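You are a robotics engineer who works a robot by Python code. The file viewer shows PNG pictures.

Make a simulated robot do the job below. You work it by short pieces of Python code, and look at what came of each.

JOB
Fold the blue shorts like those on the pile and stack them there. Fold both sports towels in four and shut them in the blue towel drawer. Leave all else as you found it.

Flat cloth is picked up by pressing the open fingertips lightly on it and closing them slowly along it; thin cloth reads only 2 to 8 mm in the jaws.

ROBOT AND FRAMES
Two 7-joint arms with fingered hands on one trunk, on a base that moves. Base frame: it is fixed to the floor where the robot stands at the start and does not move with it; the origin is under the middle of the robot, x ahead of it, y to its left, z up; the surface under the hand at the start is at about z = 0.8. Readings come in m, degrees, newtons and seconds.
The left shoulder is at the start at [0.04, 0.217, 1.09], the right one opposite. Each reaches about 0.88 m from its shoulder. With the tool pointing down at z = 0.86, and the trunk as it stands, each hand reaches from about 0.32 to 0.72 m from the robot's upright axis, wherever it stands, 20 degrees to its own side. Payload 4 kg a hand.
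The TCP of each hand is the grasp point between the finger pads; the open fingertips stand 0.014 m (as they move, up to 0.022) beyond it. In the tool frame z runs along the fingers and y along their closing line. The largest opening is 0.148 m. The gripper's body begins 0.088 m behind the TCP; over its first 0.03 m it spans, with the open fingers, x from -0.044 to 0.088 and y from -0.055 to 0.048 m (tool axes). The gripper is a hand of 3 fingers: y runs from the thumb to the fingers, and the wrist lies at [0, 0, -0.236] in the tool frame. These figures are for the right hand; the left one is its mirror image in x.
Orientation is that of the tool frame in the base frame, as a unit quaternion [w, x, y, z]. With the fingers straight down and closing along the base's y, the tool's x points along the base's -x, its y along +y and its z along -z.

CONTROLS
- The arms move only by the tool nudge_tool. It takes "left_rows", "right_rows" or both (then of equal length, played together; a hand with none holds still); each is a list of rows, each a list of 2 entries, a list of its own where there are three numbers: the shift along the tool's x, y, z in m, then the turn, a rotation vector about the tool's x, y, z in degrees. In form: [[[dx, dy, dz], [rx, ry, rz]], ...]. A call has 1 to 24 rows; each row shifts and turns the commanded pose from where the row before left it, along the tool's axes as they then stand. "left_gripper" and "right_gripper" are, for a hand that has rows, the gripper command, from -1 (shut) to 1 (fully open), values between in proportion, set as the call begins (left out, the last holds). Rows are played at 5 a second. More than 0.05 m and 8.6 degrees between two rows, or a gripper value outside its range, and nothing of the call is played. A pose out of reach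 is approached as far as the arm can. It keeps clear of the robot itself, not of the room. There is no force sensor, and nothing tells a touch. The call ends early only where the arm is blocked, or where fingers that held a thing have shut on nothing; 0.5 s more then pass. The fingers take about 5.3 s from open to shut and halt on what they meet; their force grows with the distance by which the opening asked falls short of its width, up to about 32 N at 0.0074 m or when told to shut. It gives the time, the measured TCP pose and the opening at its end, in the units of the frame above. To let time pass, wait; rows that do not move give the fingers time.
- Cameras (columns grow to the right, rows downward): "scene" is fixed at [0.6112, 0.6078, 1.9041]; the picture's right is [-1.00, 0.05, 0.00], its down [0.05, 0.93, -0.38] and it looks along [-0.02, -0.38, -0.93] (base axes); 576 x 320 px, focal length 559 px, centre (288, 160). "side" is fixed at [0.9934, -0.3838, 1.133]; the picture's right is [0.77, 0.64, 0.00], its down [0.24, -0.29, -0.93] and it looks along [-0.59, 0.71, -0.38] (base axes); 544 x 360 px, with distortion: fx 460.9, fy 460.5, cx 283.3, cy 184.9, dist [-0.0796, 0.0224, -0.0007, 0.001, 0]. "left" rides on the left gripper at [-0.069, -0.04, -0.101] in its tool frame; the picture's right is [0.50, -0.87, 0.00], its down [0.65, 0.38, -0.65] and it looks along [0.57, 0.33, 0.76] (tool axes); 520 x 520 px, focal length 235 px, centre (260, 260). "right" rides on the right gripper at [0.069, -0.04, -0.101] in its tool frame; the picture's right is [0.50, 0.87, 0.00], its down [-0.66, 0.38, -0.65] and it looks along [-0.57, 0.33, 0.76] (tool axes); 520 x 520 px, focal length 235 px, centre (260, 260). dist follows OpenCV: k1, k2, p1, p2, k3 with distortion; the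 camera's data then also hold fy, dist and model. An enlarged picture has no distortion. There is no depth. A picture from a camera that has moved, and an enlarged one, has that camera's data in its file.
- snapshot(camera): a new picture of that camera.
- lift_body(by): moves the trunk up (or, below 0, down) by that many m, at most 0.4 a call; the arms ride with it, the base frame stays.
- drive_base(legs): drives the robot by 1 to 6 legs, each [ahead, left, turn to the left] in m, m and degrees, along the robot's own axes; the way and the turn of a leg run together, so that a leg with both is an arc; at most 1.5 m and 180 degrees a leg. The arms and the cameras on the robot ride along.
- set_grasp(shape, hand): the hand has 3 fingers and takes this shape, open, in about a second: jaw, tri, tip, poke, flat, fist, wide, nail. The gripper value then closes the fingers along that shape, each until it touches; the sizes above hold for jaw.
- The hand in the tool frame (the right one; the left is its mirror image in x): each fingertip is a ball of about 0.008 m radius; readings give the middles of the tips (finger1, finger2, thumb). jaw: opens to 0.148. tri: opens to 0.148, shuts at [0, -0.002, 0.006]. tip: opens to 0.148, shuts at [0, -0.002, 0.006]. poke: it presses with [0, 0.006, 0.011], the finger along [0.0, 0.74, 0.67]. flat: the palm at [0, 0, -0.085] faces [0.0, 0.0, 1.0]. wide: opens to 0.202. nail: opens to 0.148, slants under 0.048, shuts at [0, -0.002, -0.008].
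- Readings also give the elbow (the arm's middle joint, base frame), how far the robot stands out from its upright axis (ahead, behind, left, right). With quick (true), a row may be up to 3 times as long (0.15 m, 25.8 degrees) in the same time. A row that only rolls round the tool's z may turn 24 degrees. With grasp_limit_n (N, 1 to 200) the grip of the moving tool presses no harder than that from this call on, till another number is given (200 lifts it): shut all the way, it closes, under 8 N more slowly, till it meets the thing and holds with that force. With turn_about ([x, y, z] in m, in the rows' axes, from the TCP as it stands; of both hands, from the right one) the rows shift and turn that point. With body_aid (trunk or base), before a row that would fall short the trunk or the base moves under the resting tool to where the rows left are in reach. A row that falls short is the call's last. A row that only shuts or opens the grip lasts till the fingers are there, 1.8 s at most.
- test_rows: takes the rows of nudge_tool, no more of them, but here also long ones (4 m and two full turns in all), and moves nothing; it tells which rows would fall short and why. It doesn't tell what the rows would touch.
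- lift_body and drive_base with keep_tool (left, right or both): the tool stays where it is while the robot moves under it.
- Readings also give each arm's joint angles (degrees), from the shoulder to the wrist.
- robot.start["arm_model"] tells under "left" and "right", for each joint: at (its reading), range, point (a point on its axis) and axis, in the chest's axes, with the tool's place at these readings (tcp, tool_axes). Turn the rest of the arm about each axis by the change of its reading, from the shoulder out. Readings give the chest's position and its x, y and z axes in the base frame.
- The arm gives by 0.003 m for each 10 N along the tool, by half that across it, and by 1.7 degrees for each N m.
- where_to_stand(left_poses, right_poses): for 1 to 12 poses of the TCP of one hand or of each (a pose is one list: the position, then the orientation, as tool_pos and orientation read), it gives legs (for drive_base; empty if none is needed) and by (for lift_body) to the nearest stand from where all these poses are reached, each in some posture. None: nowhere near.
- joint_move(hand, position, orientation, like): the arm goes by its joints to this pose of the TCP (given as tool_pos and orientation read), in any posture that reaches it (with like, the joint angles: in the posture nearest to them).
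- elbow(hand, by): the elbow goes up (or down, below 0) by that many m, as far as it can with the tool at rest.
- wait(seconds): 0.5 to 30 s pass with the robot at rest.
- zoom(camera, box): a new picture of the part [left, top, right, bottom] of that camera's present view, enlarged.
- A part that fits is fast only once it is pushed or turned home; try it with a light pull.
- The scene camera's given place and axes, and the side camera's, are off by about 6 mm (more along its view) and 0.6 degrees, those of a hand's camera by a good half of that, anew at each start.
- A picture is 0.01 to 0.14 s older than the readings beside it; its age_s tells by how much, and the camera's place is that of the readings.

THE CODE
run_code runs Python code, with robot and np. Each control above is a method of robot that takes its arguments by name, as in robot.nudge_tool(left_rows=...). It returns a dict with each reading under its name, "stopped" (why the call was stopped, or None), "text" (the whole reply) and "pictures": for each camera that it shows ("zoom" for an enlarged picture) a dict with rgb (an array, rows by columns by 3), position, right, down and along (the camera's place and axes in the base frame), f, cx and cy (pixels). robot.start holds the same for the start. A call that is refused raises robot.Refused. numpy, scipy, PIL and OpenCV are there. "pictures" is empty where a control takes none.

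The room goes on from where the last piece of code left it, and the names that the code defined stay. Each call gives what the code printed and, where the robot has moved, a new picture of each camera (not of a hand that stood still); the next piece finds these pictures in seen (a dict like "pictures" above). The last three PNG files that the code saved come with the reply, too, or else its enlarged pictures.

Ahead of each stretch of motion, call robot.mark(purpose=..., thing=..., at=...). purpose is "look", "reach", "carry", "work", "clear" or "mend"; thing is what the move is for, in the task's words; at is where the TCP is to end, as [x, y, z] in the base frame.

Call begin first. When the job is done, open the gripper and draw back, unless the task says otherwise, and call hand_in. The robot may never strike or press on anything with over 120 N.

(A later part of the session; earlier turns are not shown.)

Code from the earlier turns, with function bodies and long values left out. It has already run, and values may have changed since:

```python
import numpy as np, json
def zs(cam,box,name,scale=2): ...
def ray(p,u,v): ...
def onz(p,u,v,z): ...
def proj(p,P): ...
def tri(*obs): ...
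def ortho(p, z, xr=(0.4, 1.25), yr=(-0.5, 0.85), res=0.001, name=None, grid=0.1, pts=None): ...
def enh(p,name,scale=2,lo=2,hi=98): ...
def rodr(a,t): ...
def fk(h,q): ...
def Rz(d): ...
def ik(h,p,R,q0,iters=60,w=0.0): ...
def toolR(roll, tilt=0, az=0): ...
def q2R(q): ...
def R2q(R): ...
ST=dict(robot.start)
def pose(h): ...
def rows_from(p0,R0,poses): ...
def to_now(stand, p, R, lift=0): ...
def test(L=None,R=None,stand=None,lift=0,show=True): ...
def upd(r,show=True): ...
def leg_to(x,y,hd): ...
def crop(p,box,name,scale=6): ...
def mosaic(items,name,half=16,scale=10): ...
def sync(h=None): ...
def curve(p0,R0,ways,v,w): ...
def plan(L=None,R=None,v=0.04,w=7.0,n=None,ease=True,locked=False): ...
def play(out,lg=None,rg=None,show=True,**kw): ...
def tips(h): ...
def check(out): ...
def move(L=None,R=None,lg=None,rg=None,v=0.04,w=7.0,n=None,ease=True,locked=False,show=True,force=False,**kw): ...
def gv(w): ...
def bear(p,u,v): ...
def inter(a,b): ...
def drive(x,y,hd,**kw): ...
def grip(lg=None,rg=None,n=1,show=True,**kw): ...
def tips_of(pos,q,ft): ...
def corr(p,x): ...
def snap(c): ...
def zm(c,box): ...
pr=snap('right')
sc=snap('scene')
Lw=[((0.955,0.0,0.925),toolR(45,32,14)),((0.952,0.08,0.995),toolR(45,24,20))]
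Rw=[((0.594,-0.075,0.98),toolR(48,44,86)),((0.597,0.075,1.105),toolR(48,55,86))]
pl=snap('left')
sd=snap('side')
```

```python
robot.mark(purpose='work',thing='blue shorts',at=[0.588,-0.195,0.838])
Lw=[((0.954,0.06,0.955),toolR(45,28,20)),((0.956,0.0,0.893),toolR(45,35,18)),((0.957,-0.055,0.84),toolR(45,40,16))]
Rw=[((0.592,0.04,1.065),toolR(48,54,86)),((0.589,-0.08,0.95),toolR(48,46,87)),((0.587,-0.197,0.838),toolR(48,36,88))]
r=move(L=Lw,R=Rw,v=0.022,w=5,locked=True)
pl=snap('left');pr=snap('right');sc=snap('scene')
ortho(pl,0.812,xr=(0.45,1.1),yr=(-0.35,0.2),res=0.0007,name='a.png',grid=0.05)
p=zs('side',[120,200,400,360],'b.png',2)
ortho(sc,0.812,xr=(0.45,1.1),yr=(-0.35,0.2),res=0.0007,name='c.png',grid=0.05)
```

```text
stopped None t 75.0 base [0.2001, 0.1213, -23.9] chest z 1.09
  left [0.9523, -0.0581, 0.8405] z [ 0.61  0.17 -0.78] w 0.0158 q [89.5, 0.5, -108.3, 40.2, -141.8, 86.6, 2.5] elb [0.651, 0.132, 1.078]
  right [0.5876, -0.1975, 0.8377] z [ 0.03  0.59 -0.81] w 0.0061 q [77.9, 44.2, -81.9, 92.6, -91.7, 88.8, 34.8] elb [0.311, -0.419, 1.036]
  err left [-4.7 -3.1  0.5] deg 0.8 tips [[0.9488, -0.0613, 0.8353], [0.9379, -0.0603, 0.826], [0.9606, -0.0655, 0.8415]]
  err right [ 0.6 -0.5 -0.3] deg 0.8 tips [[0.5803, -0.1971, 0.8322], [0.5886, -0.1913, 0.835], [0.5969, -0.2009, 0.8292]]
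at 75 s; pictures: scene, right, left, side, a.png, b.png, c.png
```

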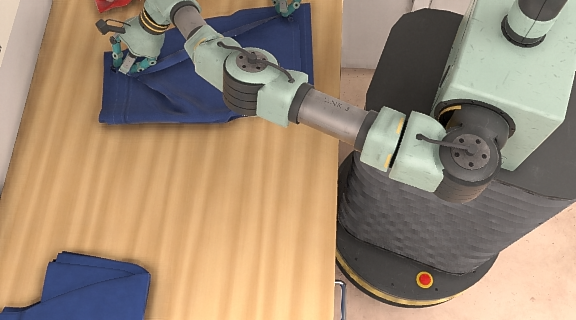

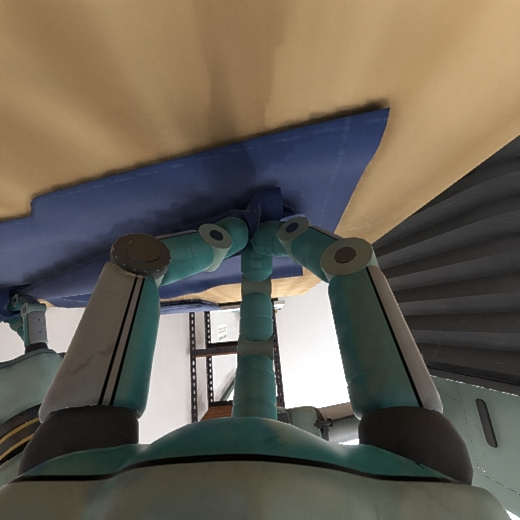

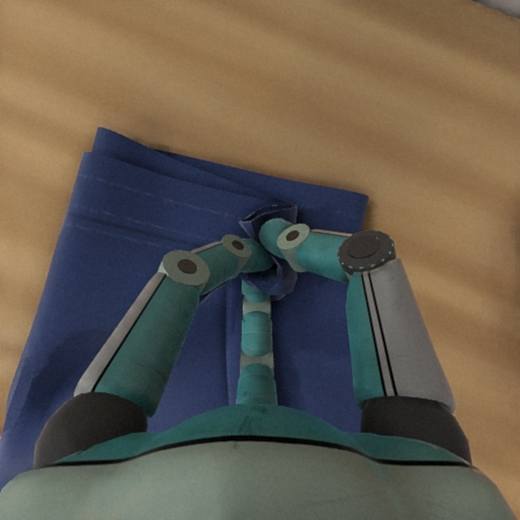

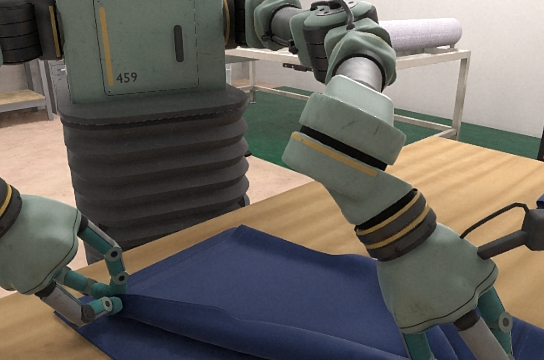

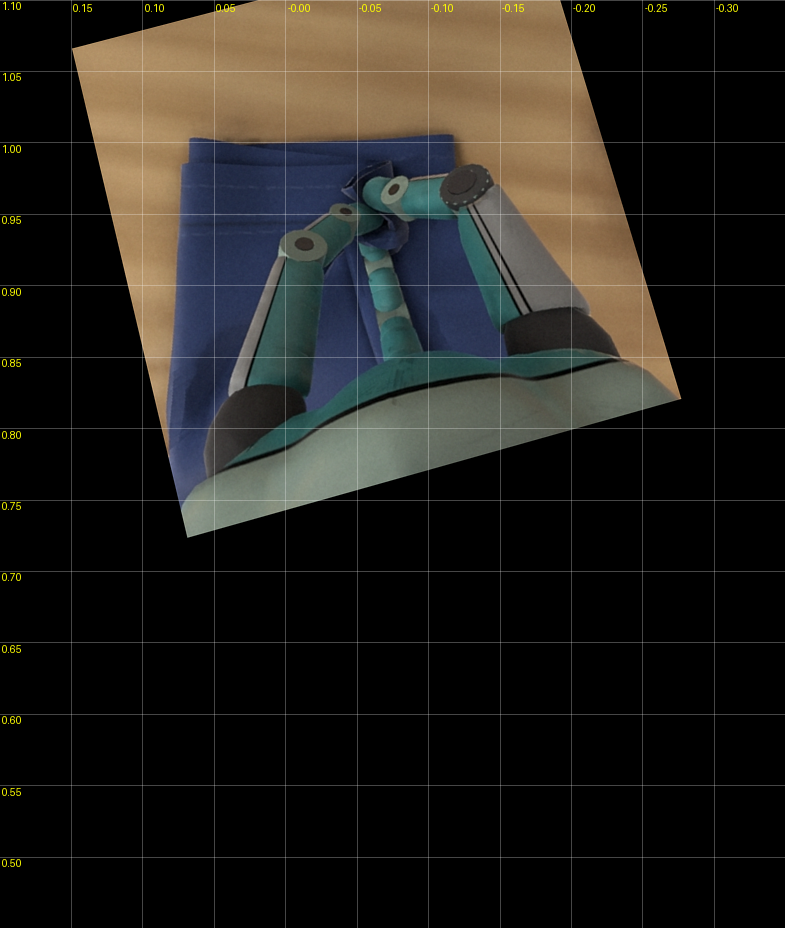

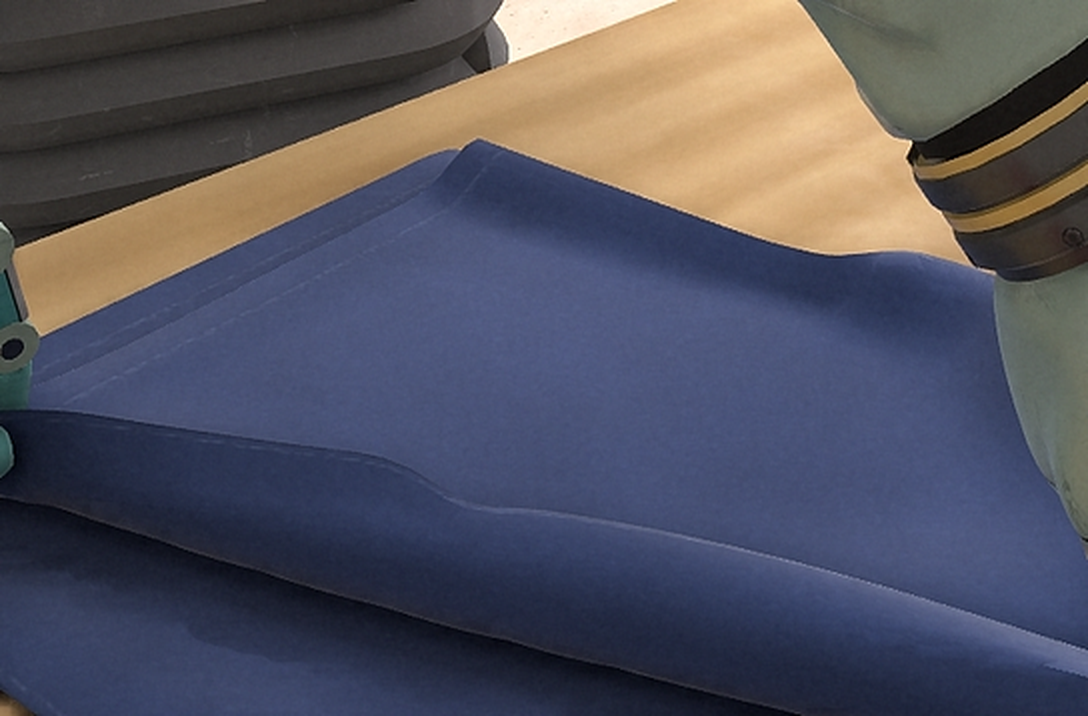

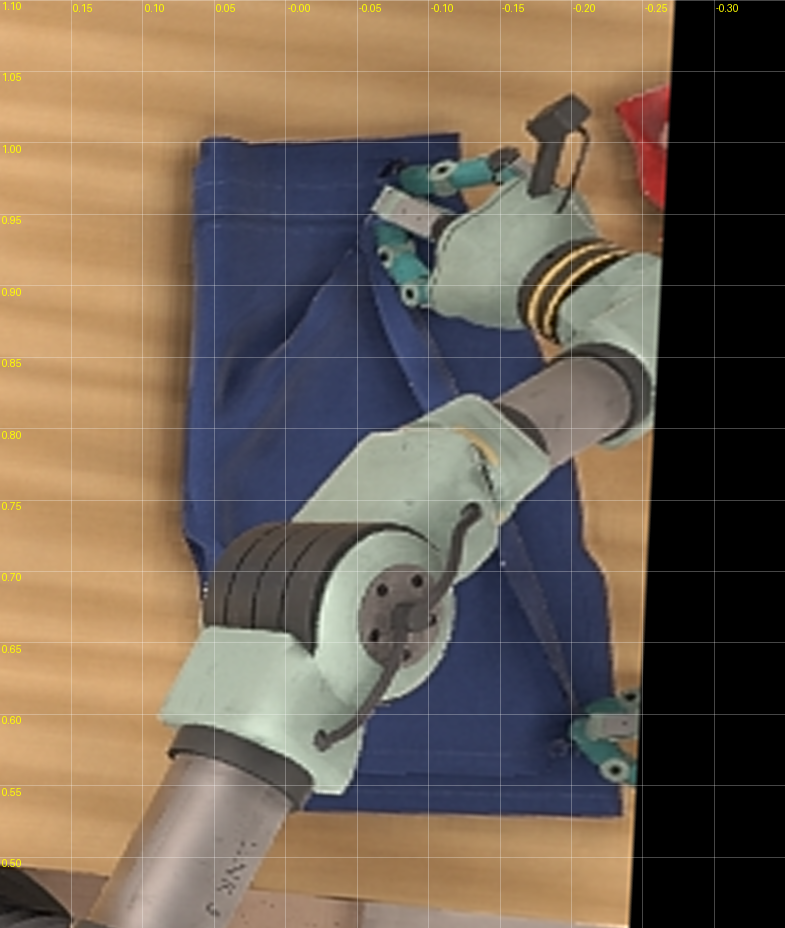

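```python
robot.mark(purpose='clear',thing='blue shorts',at=[0.587,-0.21,0.85])
r=move(L=[((0.953,-0.07,0.858),toolR(45,38,8))],R=[((0.587,-0.21,0.848),toolR(48,32,88))],lg=gv(0.055),rg=gv(0.055),n=10)
p=zs('side',[60,200,544,360],'b.png',2.5)
```

```text
stopped None t 78.3 base [0.2001, 0.1213, -23.9] chest z 1.0899
  left [0.9515, -0.0706, 0.8579] z [ 0.61  0.08 -0.79] w 0.0547 q [91.3, 3.8, -105.6, 46.2, -141.3, 84.3, 5.6] elb [0.66, 0.15, 1.091]
  right [0.5864, -0.2097, 0.8471] z [ 0.02  0.53 -0.85] w 0.0554 q [81.1, 44.4, -83.5, 93.3, -94.4, 91.4, 36.2] elb [0.312, -0.421, 1.051]
  err left [-1.5 -0.6 -0.1] deg 0.3 tips [[0.9612, -0.0359, 0.8617], [0.9282, -0.0782, 0.8315], [0.9754, -0.0958, 0.8662]]
  err right [-0.6  0.3 -0.9] deg 0.3 tips [[0.5521, -0.2161, 0.8362], [0.5936, -0.1765, 0.8611], [0.6133, -0.2278, 0.8296]]
at 78 s; pictures: scene, right, left, side, b.png
```

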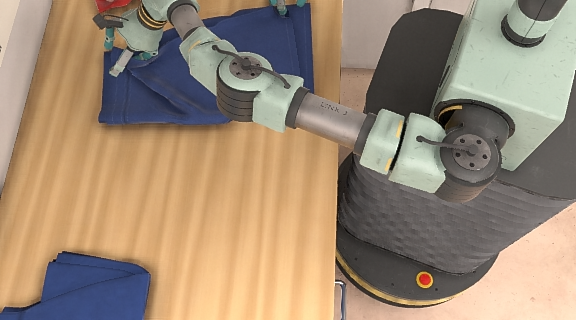

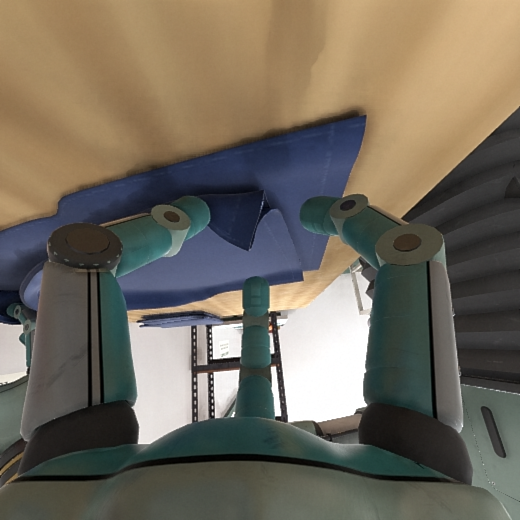

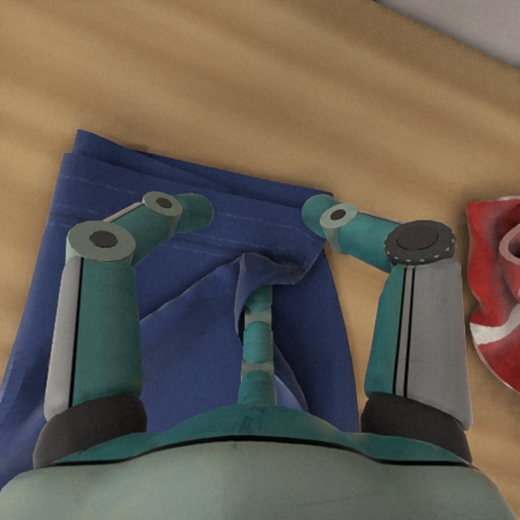

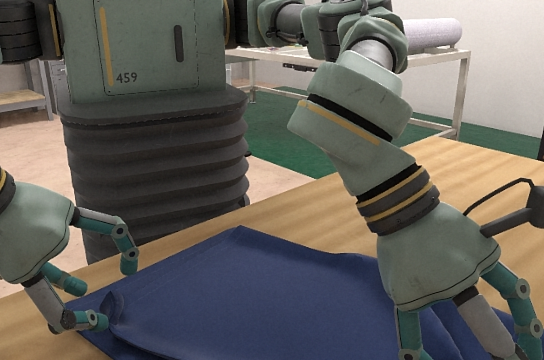

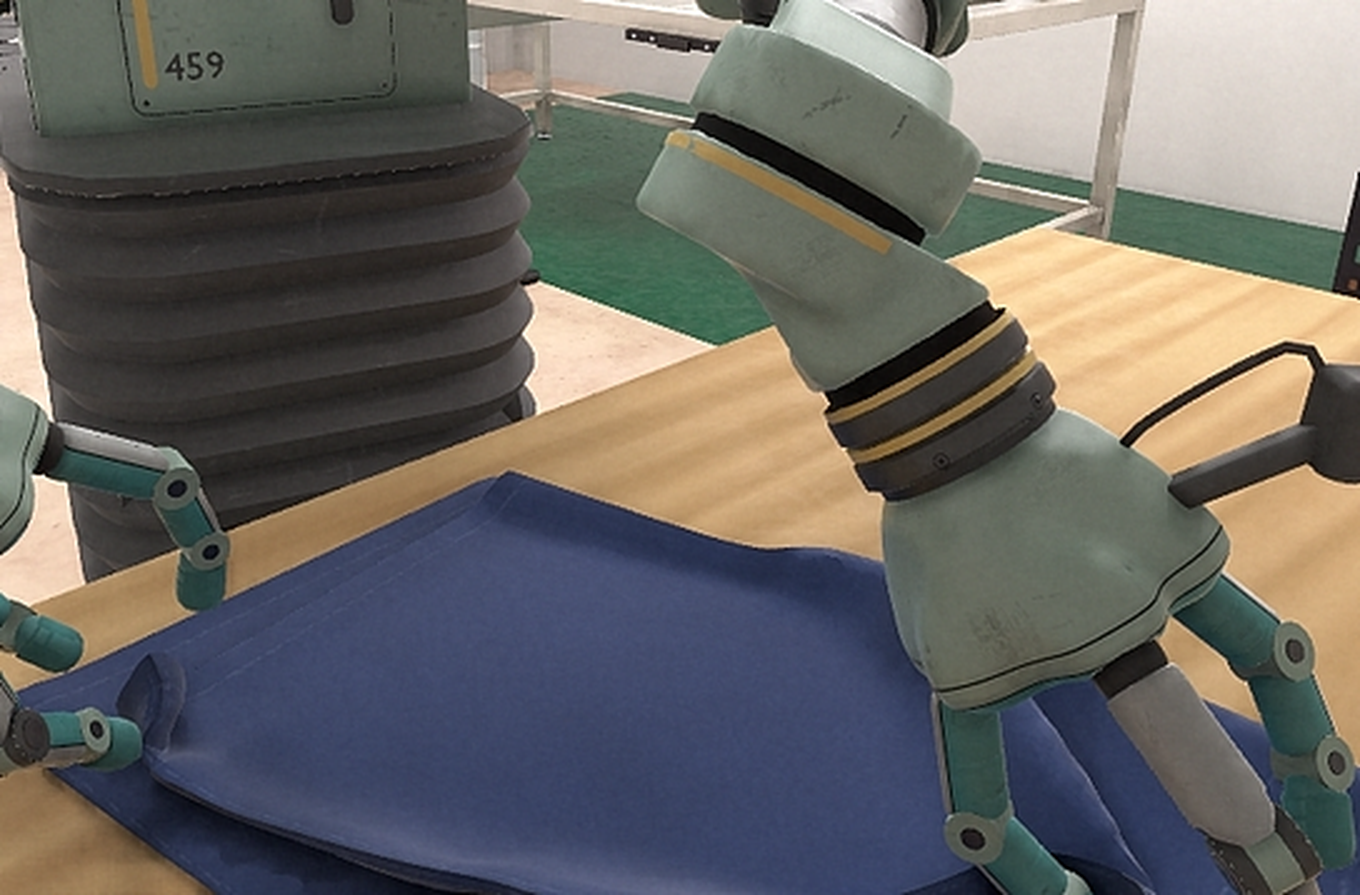

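```python
robot.mark(purpose='clear',thing='blue shorts',at=[0.6,-0.25,0.93])
r=move(L=[((0.925,-0.115,0.858),toolR(45,38,0)),((0.89,-0.135,0.89),toolR(45,33,0)),((0.86,-0.08,0.95),toolR(45,20,0))],
       R=[((0.582,-0.25,0.845),toolR(48,24,88)),((0.585,-0.265,0.87),toolR(48,18,88)),((0.61,-0.24,0.93),toolR(48,8,88))],v=0.02,locked=True)
sc=snap('scene');ortho(sc,0.812,xr=(0.45,1.1),yr=(-0.35,0.2),res=0.0007,name='c.png',grid=0.05)
p=zs('side',[30,200,544,360],'b.png',2.5)
```

```text
stopped None t 81.1 base [0.2001, 0.1213, -23.9] chest z 1.0899
  left [0.8583, -0.0793, 0.9508] z [ 0.34 -0.   -0.94] w 0.0551 q [103.0, 8.8, -99.8, 59.3, -125.9, 101.3, -2.4] elb [0.664, 0.182, 1.168]
  right [0.6098, -0.24, 0.9296] z [ 0.01  0.14 -0.99] w 0.0554 q [100.7, 36.5, -92.8, 93.0, -109.0, 107.2, 40.7] elb [0.354, -0.394, 1.147]
  err left [-1.7  0.7  0.8] deg 0.4 tips [[0.8689, -0.0447, 0.9484], [0.8281, -0.0884, 0.9335], [0.8835, -0.1044, 0.9537]]
  err right [-0.2  0.  -0.4] deg 0.1 tips [[0.5753, -0.2502, 0.9227], [0.6171, -0.204, 0.9287], [0.6365, -0.2637, 0.9206]]
at 81 s; pictures: scene, right, left, side, c.png, b.png
```

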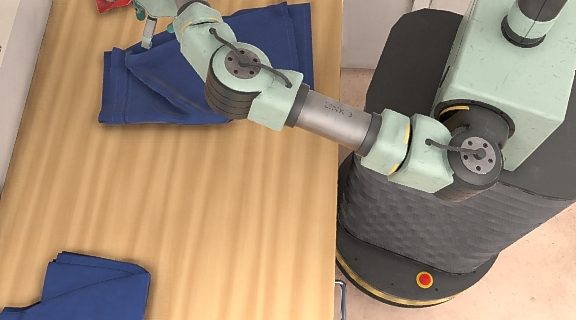

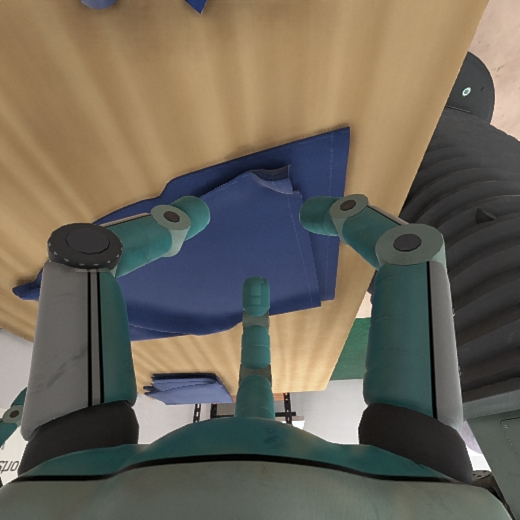

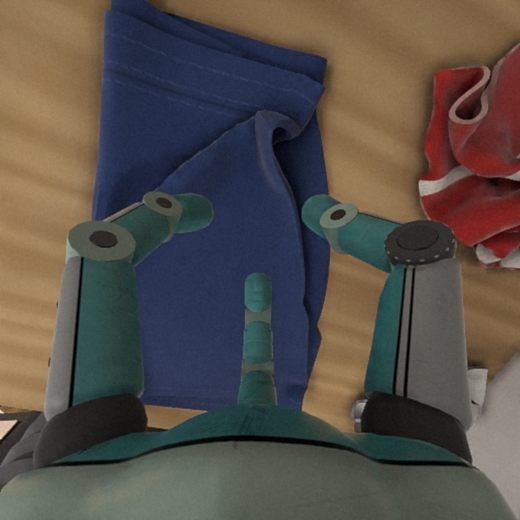

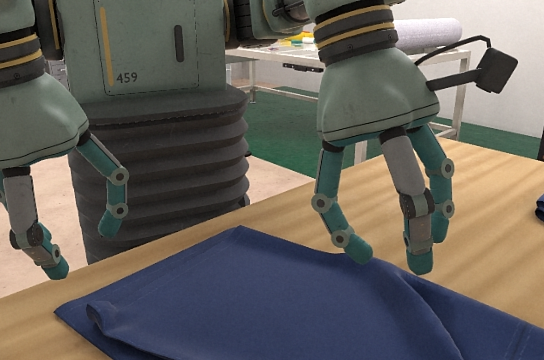

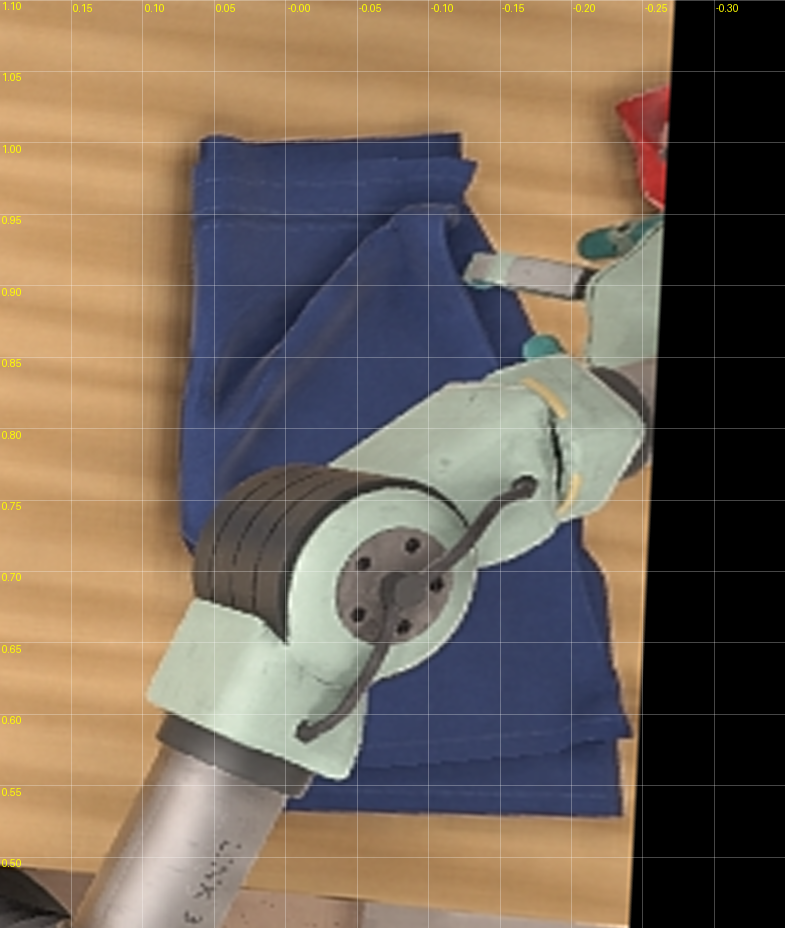

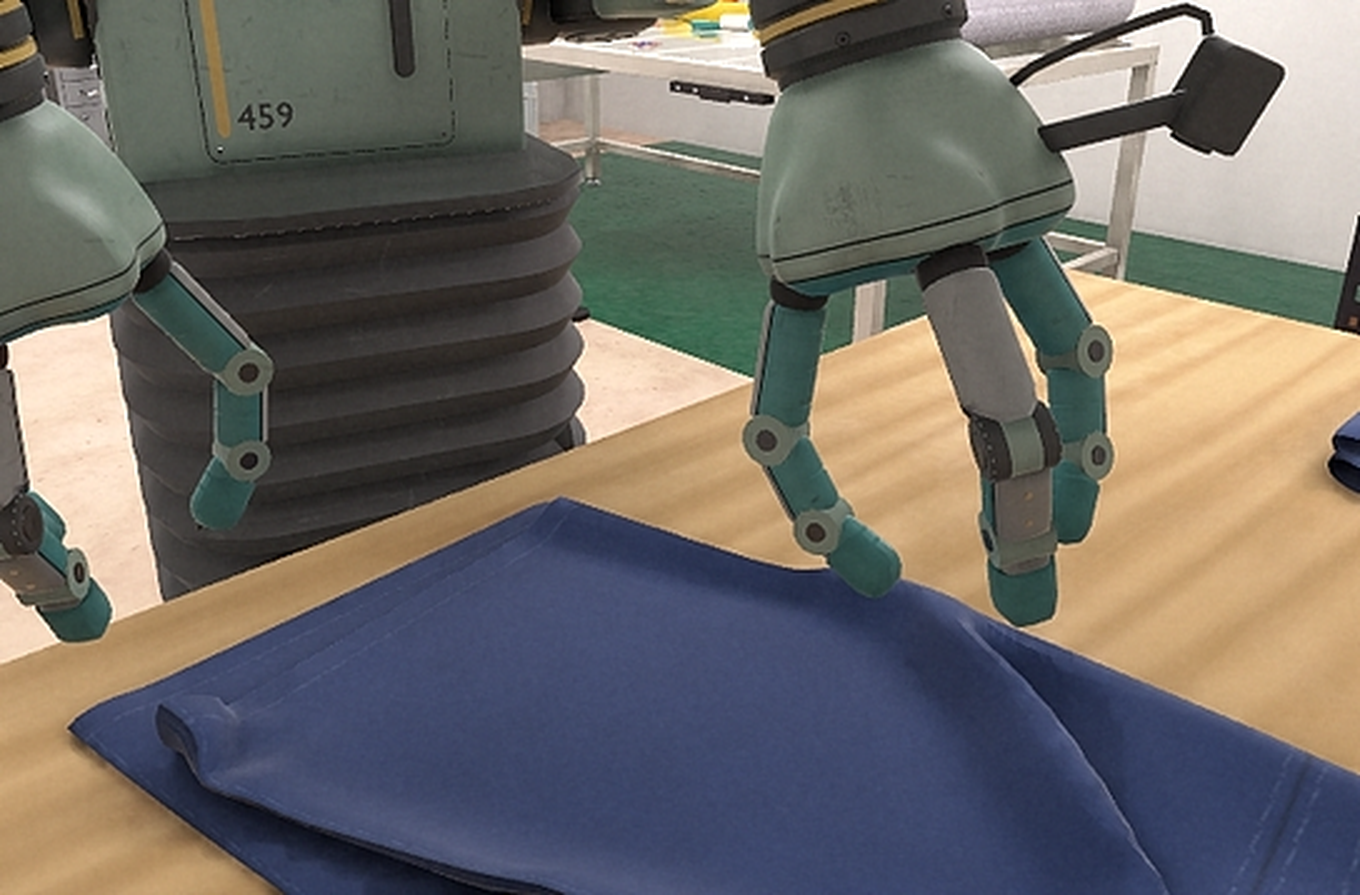

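```python
def tcp_for_tip(h,i,R,target): return np.array(target)-R@np.array(ST[h+'_fingertips'][i])
RL=toolR(45,33,-25)
pL=tcp_for_tip('left',1,RL,(0.972,-0.058,0.812));print(pL)
robot.mark(purpose='mend',thing='blue shorts',at=[0.64,-0.18,0.82])
r=move(L=[(pL+[-0.02,0,0.06],RL),(pL+[0,0,0.015],RL),(pL+[0,0,0.0],RL)],R=[((0.635,-0.19,0.87),toolR(48)),((0.64,-0.178,0.835),toolR(48)),((0.64,-0.178,0.820),toolR(48))],v=0.018,locked=True)
```

```text
[ 0.99941021 -0.04552662  0.83174425]
stopped None t 84.8 base [0.2001, 0.1213, -23.9] chest z 1.09
  left [0.9982, -0.045, 0.8327] z [ 0.49 -0.23 -0.84] w 0.0554 q [84.8, 13.2, -89.6, 39.7, -126.7, 65.7, -7.0] elb [0.679, 0.206, 1.058]
  right [0.6408, -0.1776, 0.8196] z [ 0.    0.01 -1.  ] w 0.0547 q [90.8, 24.6, -97.2, 92.6, -120.2, 99.4, 55.7] elb [0.416, -0.347, 1.092]
  err left [-1.2  0.5  1. ] deg 0.3 tips [[1.0109, -0.0122, 0.8241], [0.9709, -0.0574, 0.8148], [1.0212, -0.0691, 0.8456]]
  err right [ 0.8  0.4 -0.4] deg 0.3 tips [[0.6077, -0.187, 0.8134], [0.6481, -0.1421, 0.8138], [0.6675, -0.2023, 0.8138]]
at 85 s; pictures: scene, right, left, side
```

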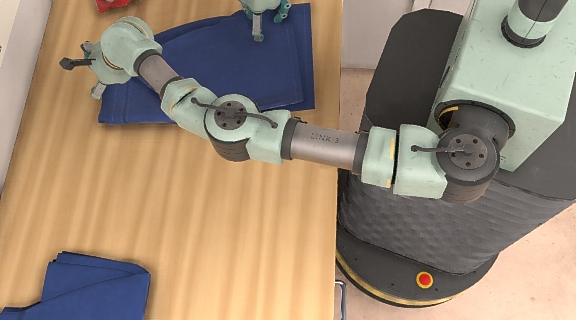

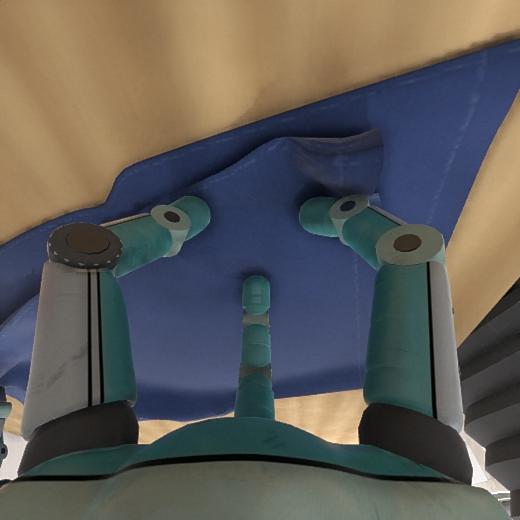

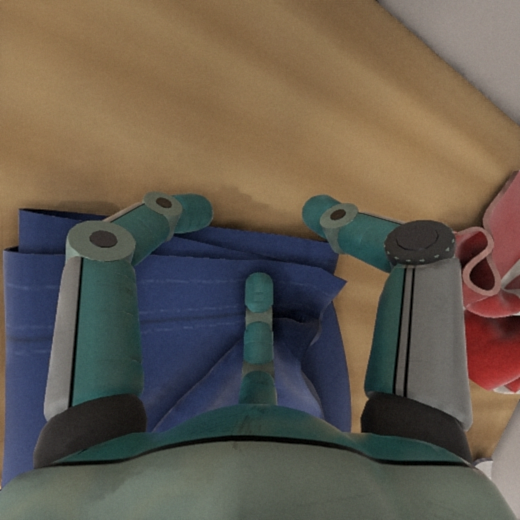

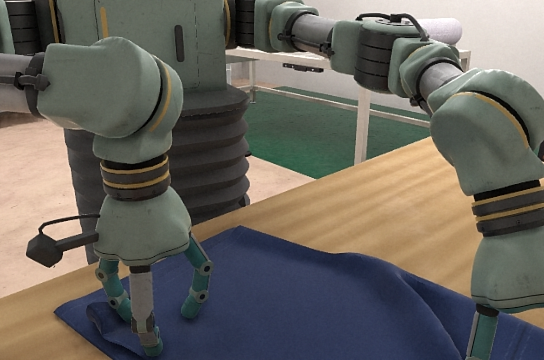

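```python
r=move(L=[(pL+[0,0,-0.003],RL)],R=[((0.638,-0.178,0.8178),toolR(48))],n=2)
robot.mark(purpose='mend',thing='blue shorts',at=[0.585,-0.19,0.8178])
r=move(R=[((0.59,-0.192,0.8178),toolR(48))],v=0.008)
sc=snap('scene');ortho(sc,0.812,xr=(0.45,1.1),yr=(-0.35,0.2),res=0.0007,name='c.png',grid=0.05)
```

```text
stopped None t 85.9 base [0.2001, 0.1213, -23.9] chest z 1.09
  left [0.9976, -0.0451, 0.8318] z [ 0.49 -0.23 -0.84] w 0.0551 q [84.6, 13.2, -89.6, 39.6, -126.6, 65.6, -7.0] elb [0.679, 0.206, 1.057]
  right [0.6394, -0.1779, 0.8189] z [ 0. -0. -1.] w 0.0544 q [90.8, 24.7, -97.4, 92.9, -120.6, 99.4, 56.0] elb [0.416, -0.348, 1.092]
  err left [-1.8  0.4  3.1] deg 0.4 tips [[1.0103, -0.0123, 0.8231], [0.971, -0.0565, 0.8136], [1.0206, -0.0692, 0.8447]]
  err right [1.4 0.1 1.1] deg 0.3 tips [[0.606, -0.1881, 0.8136], [0.647, -0.1435, 0.8126], [0.6653, -0.2017, 0.8128]]
stopped None t 88.2 base [0.2001, 0.1213, -23.9] chest z 1.09
  left [0.9982, -0.0451, 0.8325] z [ 0.49 -0.24 -0.84] w 0.0554 q [84.7, 13.2, -89.5, 39.6, -126.6, 65.5, -7.0] elb [0.679, 0.206, 1.057]
  right [0.5926, -0.1913, 0.8192] z [ 0.01  0.   -1.  ] w 0.0544 q [90.8, 31.7, -97.3, 104.6, -122.2, 99.5, 60.6] elb [0.383, -0.378, 1.091]
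  err right [2.6 0.7 1.4] deg 0.4 tips [[0.5584, -0.2025, 0.8131], [0.6, -0.1566, 0.8135], [0.6185, -0.2148, 0.813]]
at 88 s; pictures: scene, right, side, c.png
```

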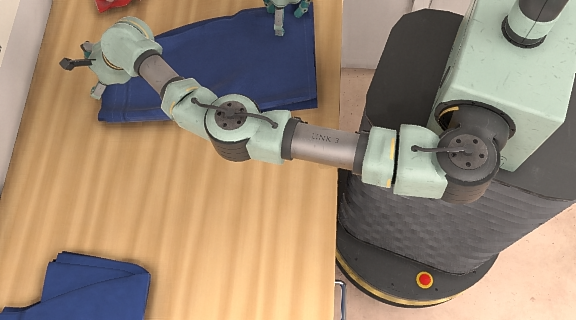

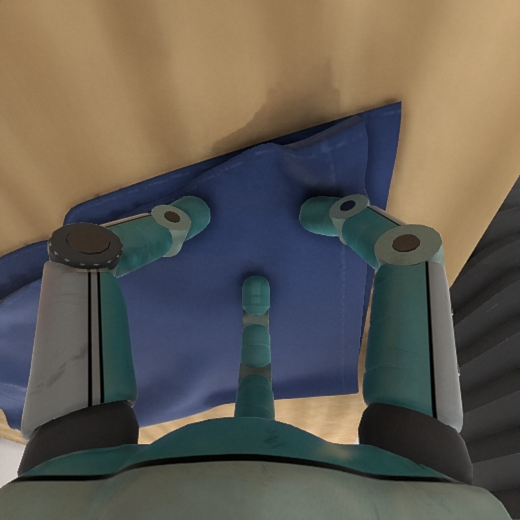

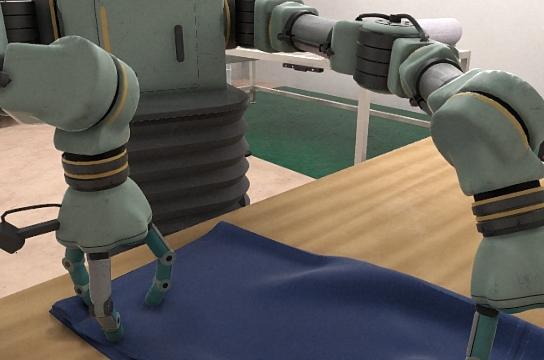

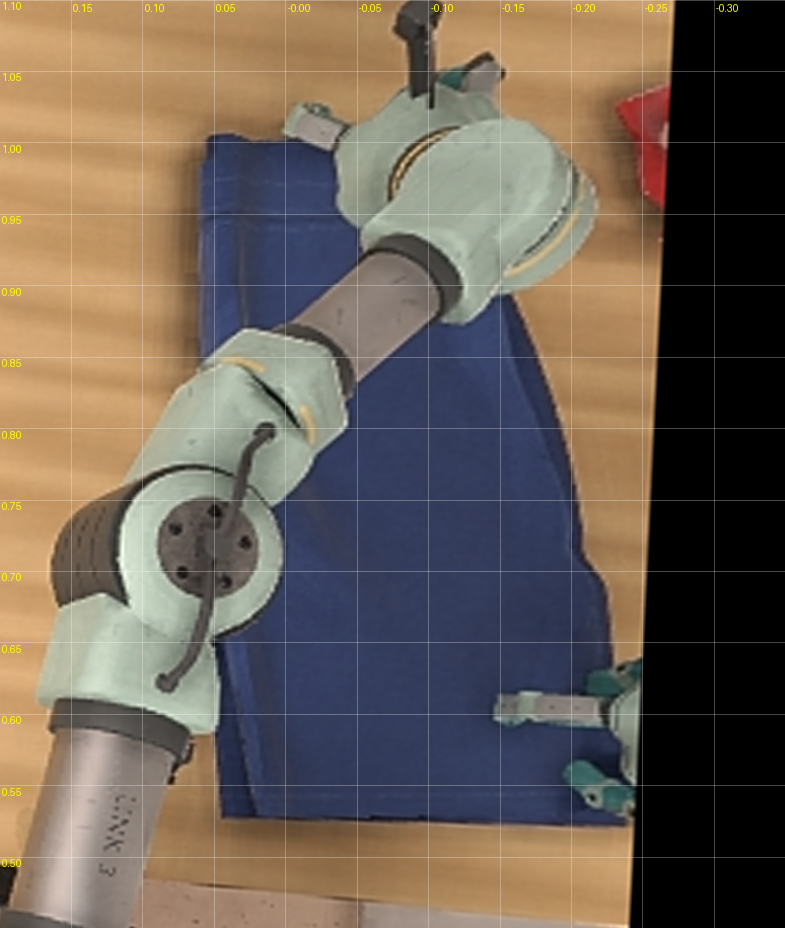

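```python
robot.mark(purpose='reach',thing='blue shorts',at=[0.745,-0.183,0.82])
r=move(L=[(pL+[-0.005,0,0.04],RL),((0.87,0.02,0.91),toolR(52,15,-20)),((0.745,0.055,0.865),toolR(60))],
       R=[((0.595,-0.192,0.855),toolR(50)),((0.67,-0.19,0.885),toolR(85)),((0.745,-0.183,0.865),toolR(120))],lg=gv(0.07),rg=gv(0.07),v=0.035,w=8,locked=True)
pl=snap('left');pr=snap('right');sc=snap('scene')
T=np.vstack([tips('left'),tips('right')])
ortho(pl,0.812,xr=(0.45,1.1),yr=(-0.35,0.2),res=0.0007,name='a.png',grid=0.05,pts=T)
ortho(pr,0.812,xr=(0.45,1.1),yr=(-0.35,0.2),res=0.0007,name='b.png',grid=0.05,pts=T)
ortho(sc,0.812,xr=(0.45,1.1),yr=(-0.35,0.2),res=0.0007,name='c.png',grid=0.05,pts=T)
```

```text
stopped None t 91.7 base [0.2001, 0.1213, -23.9] chest z 1.0893
  left [0.7439, 0.0554, 0.8659] z [-0. -0. -1.] w 0.0702 q [94.5, 33.3, -94.2, 95.9, -120.1, 106.2, 22.3] elb [0.691, 0.333, 1.113]
  right [0.7452, -0.1828, 0.8643] z [ 0.  0. -1.] w 0.0706 q [97.9, 8.5, -105.2, 57.5, -106.2, 98.8, -37.1] elb [0.474, -0.264, 1.133]
  err left [-1.1  0.4  0.9] deg 0.4 tips [[0.7442, 0.0976, 0.86], [0.7061, 0.0337, 0.8604], [0.7807, 0.0339, 0.8599]]
  err right [ 0.2  0.2 -0.7] deg 0.2 tips [[0.7451, -0.2267, 0.8576], [0.7068, -0.1609, 0.8577], [0.782, -0.1604, 0.8583]]
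at 92 s; pictures: scene, right, left, side, a.png, b.png, c.png
```

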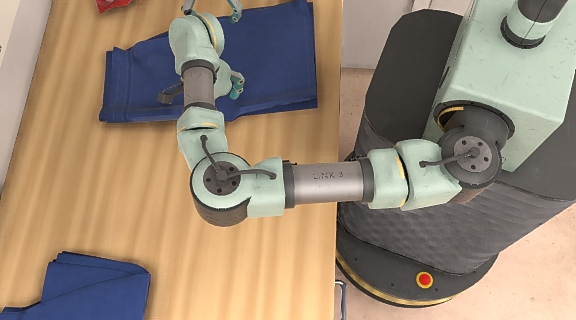

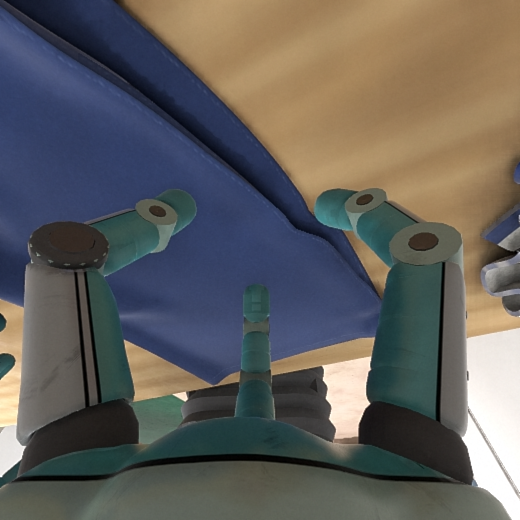

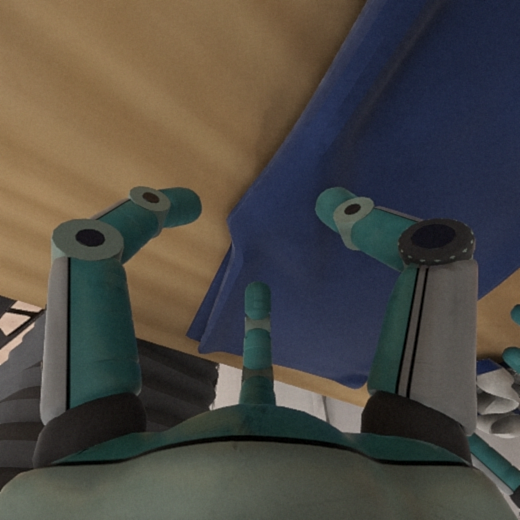

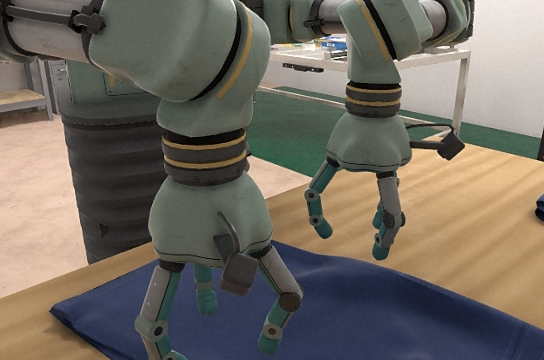

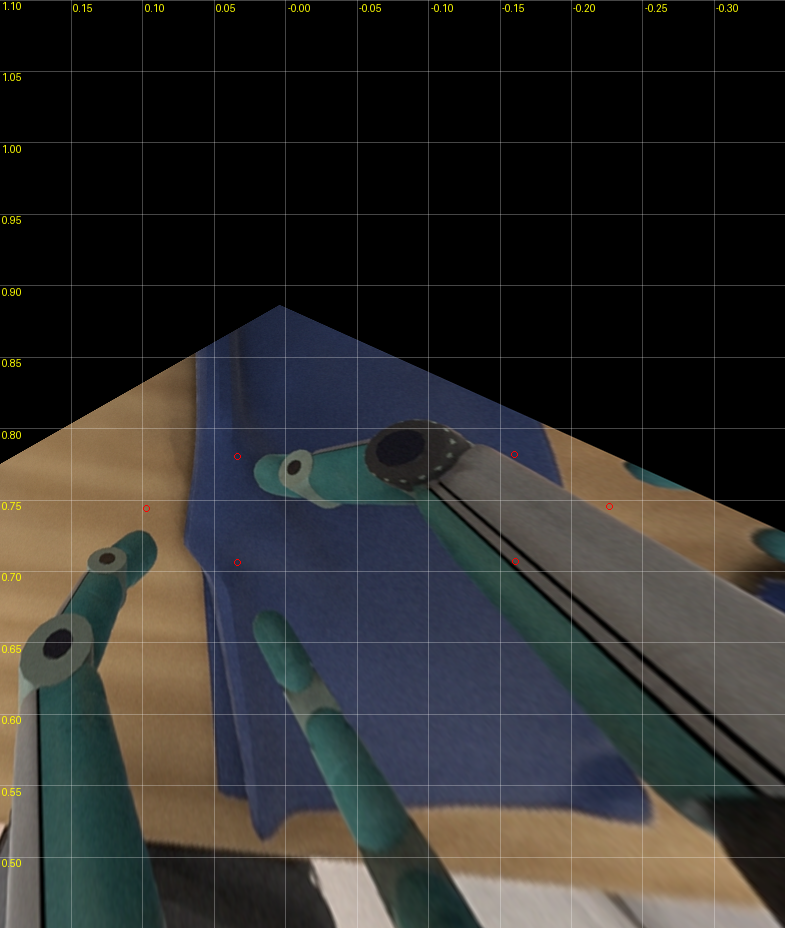

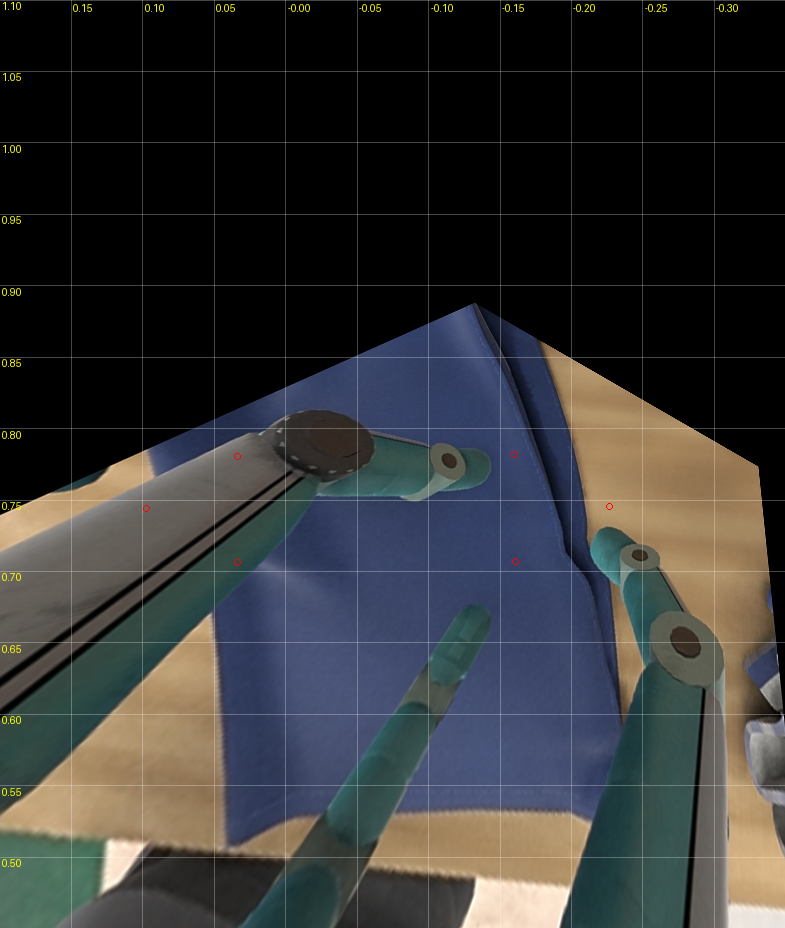

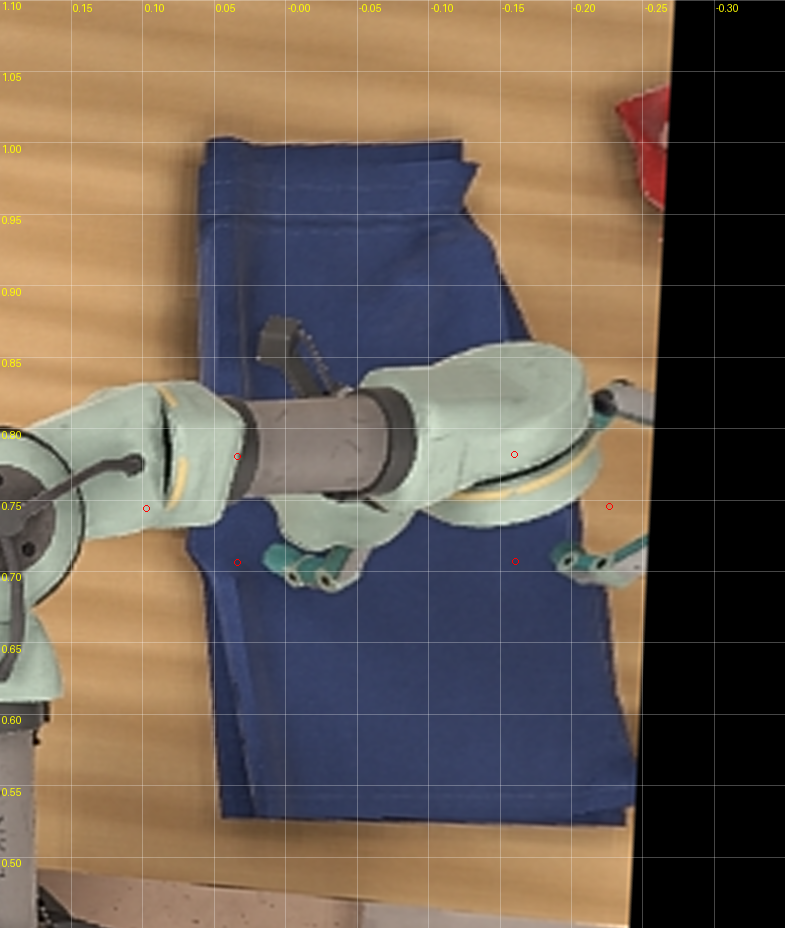

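```python
robot.mark(purpose='work',thing='blue shorts',at=[0.745,-0.175,0.815])
RLp=toolR(60,2.5,-90);RRp=toolR(120,2.5,90)
r=move(L=[((0.745,0.057,0.835),RLp),((0.745,0.057,0.8148),RLp)],R=[((0.745,-0.184,0.835),RRp),((0.745,-0.184,0.8155),RRp)],v=0.012,locked=True)
r=move(L=[((0.745,0.046,0.8148),RLp)],R=[((0.745,-0.173,0.8155),RRp)],n=14,ease=False,lg=-1,rg=-1)
print(ST['left_fingertips'],ST['right_fingertips'])
p=zs('left',[150,130,370,350],'a.png',1.6);p=zs('right',[150,130,370,350],'b.png',1.6)
```

```text
stopped None t 93.5 base [0.2001, 0.1213, -23.9] chest z 1.0894
  left [0.7439, 0.0574, 0.8175] z [ 0.   -0.04 -1.  ] w 0.0702 q [88.2, 35.0, -93.6, 97.2, -122.9, 99.8, 25.6] elb [0.691, 0.344, 1.078]
  right [0.7453, -0.1841, 0.8176] z [ 0.    0.04 -1.  ] w 0.0706 q [92.7, 8.9, -104.5, 55.7, -106.0, 94.3, -37.0] elb [0.475, -0.267, 1.1]
  err left [-1.1  0.4  2.7] deg 0.2 tips [[0.7439, 0.0993, 0.81], [0.7072, 0.0365, 0.8132], [0.7809, 0.036, 0.8125]]
  err right [ 0.3 -0.1  2.1] deg 0.1 tips [[0.7452, -0.2277, 0.8091], [0.707, -0.1619, 0.8119], [0.7821, -0.1616, 0.8125]]
stopped None t 99.4 base [0.2001, 0.1213, -23.9] chest z 1.0893
  left [0.744, 0.0463, 0.8171] z [ 0.   -0.04 -1.  ] w 0.0162 q [88.2, 33.2, -93.6, 95.7, -122.9, 99.9, 25.9] elb [0.692, 0.332, 1.078]
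  right [0.7453, -0.1736, 0.8167] z [ 0.    0.04 -1.  ] w 0.023 q [92.6, 8.3, -104.3, 56.6, -106.2, 94.1, -35.4] elb [0.476, -0.263, 1.099]
  err left [-1.   0.3  2.3] deg 0.3 tips [[0.742, 0.0457, 0.8144], [0.7299, 0.0373, 0.8158], [0.7544, 0.0399, 0.8139]]
  err right [ 0.3 -0.6  1.2] deg 0.1 tips [[0.7444, -0.1652, 0.8168], [0.7289, -0.1624, 0.8164], [0.76, -0.1649, 0.8154]]
[[0.0014, 0.0015, 0.0027], [0.0148, 0.0078, 0.0017], [0.0003, -0.0121, 0.0035]] [[-0.0077, -0.0034, 0.0003], [-0.0179, 0.0086, 0.0008], [-0.0001, -0.017, 0.0017]]
at 99 s; pictures: scene, right, left, side, a.png, b.png
```

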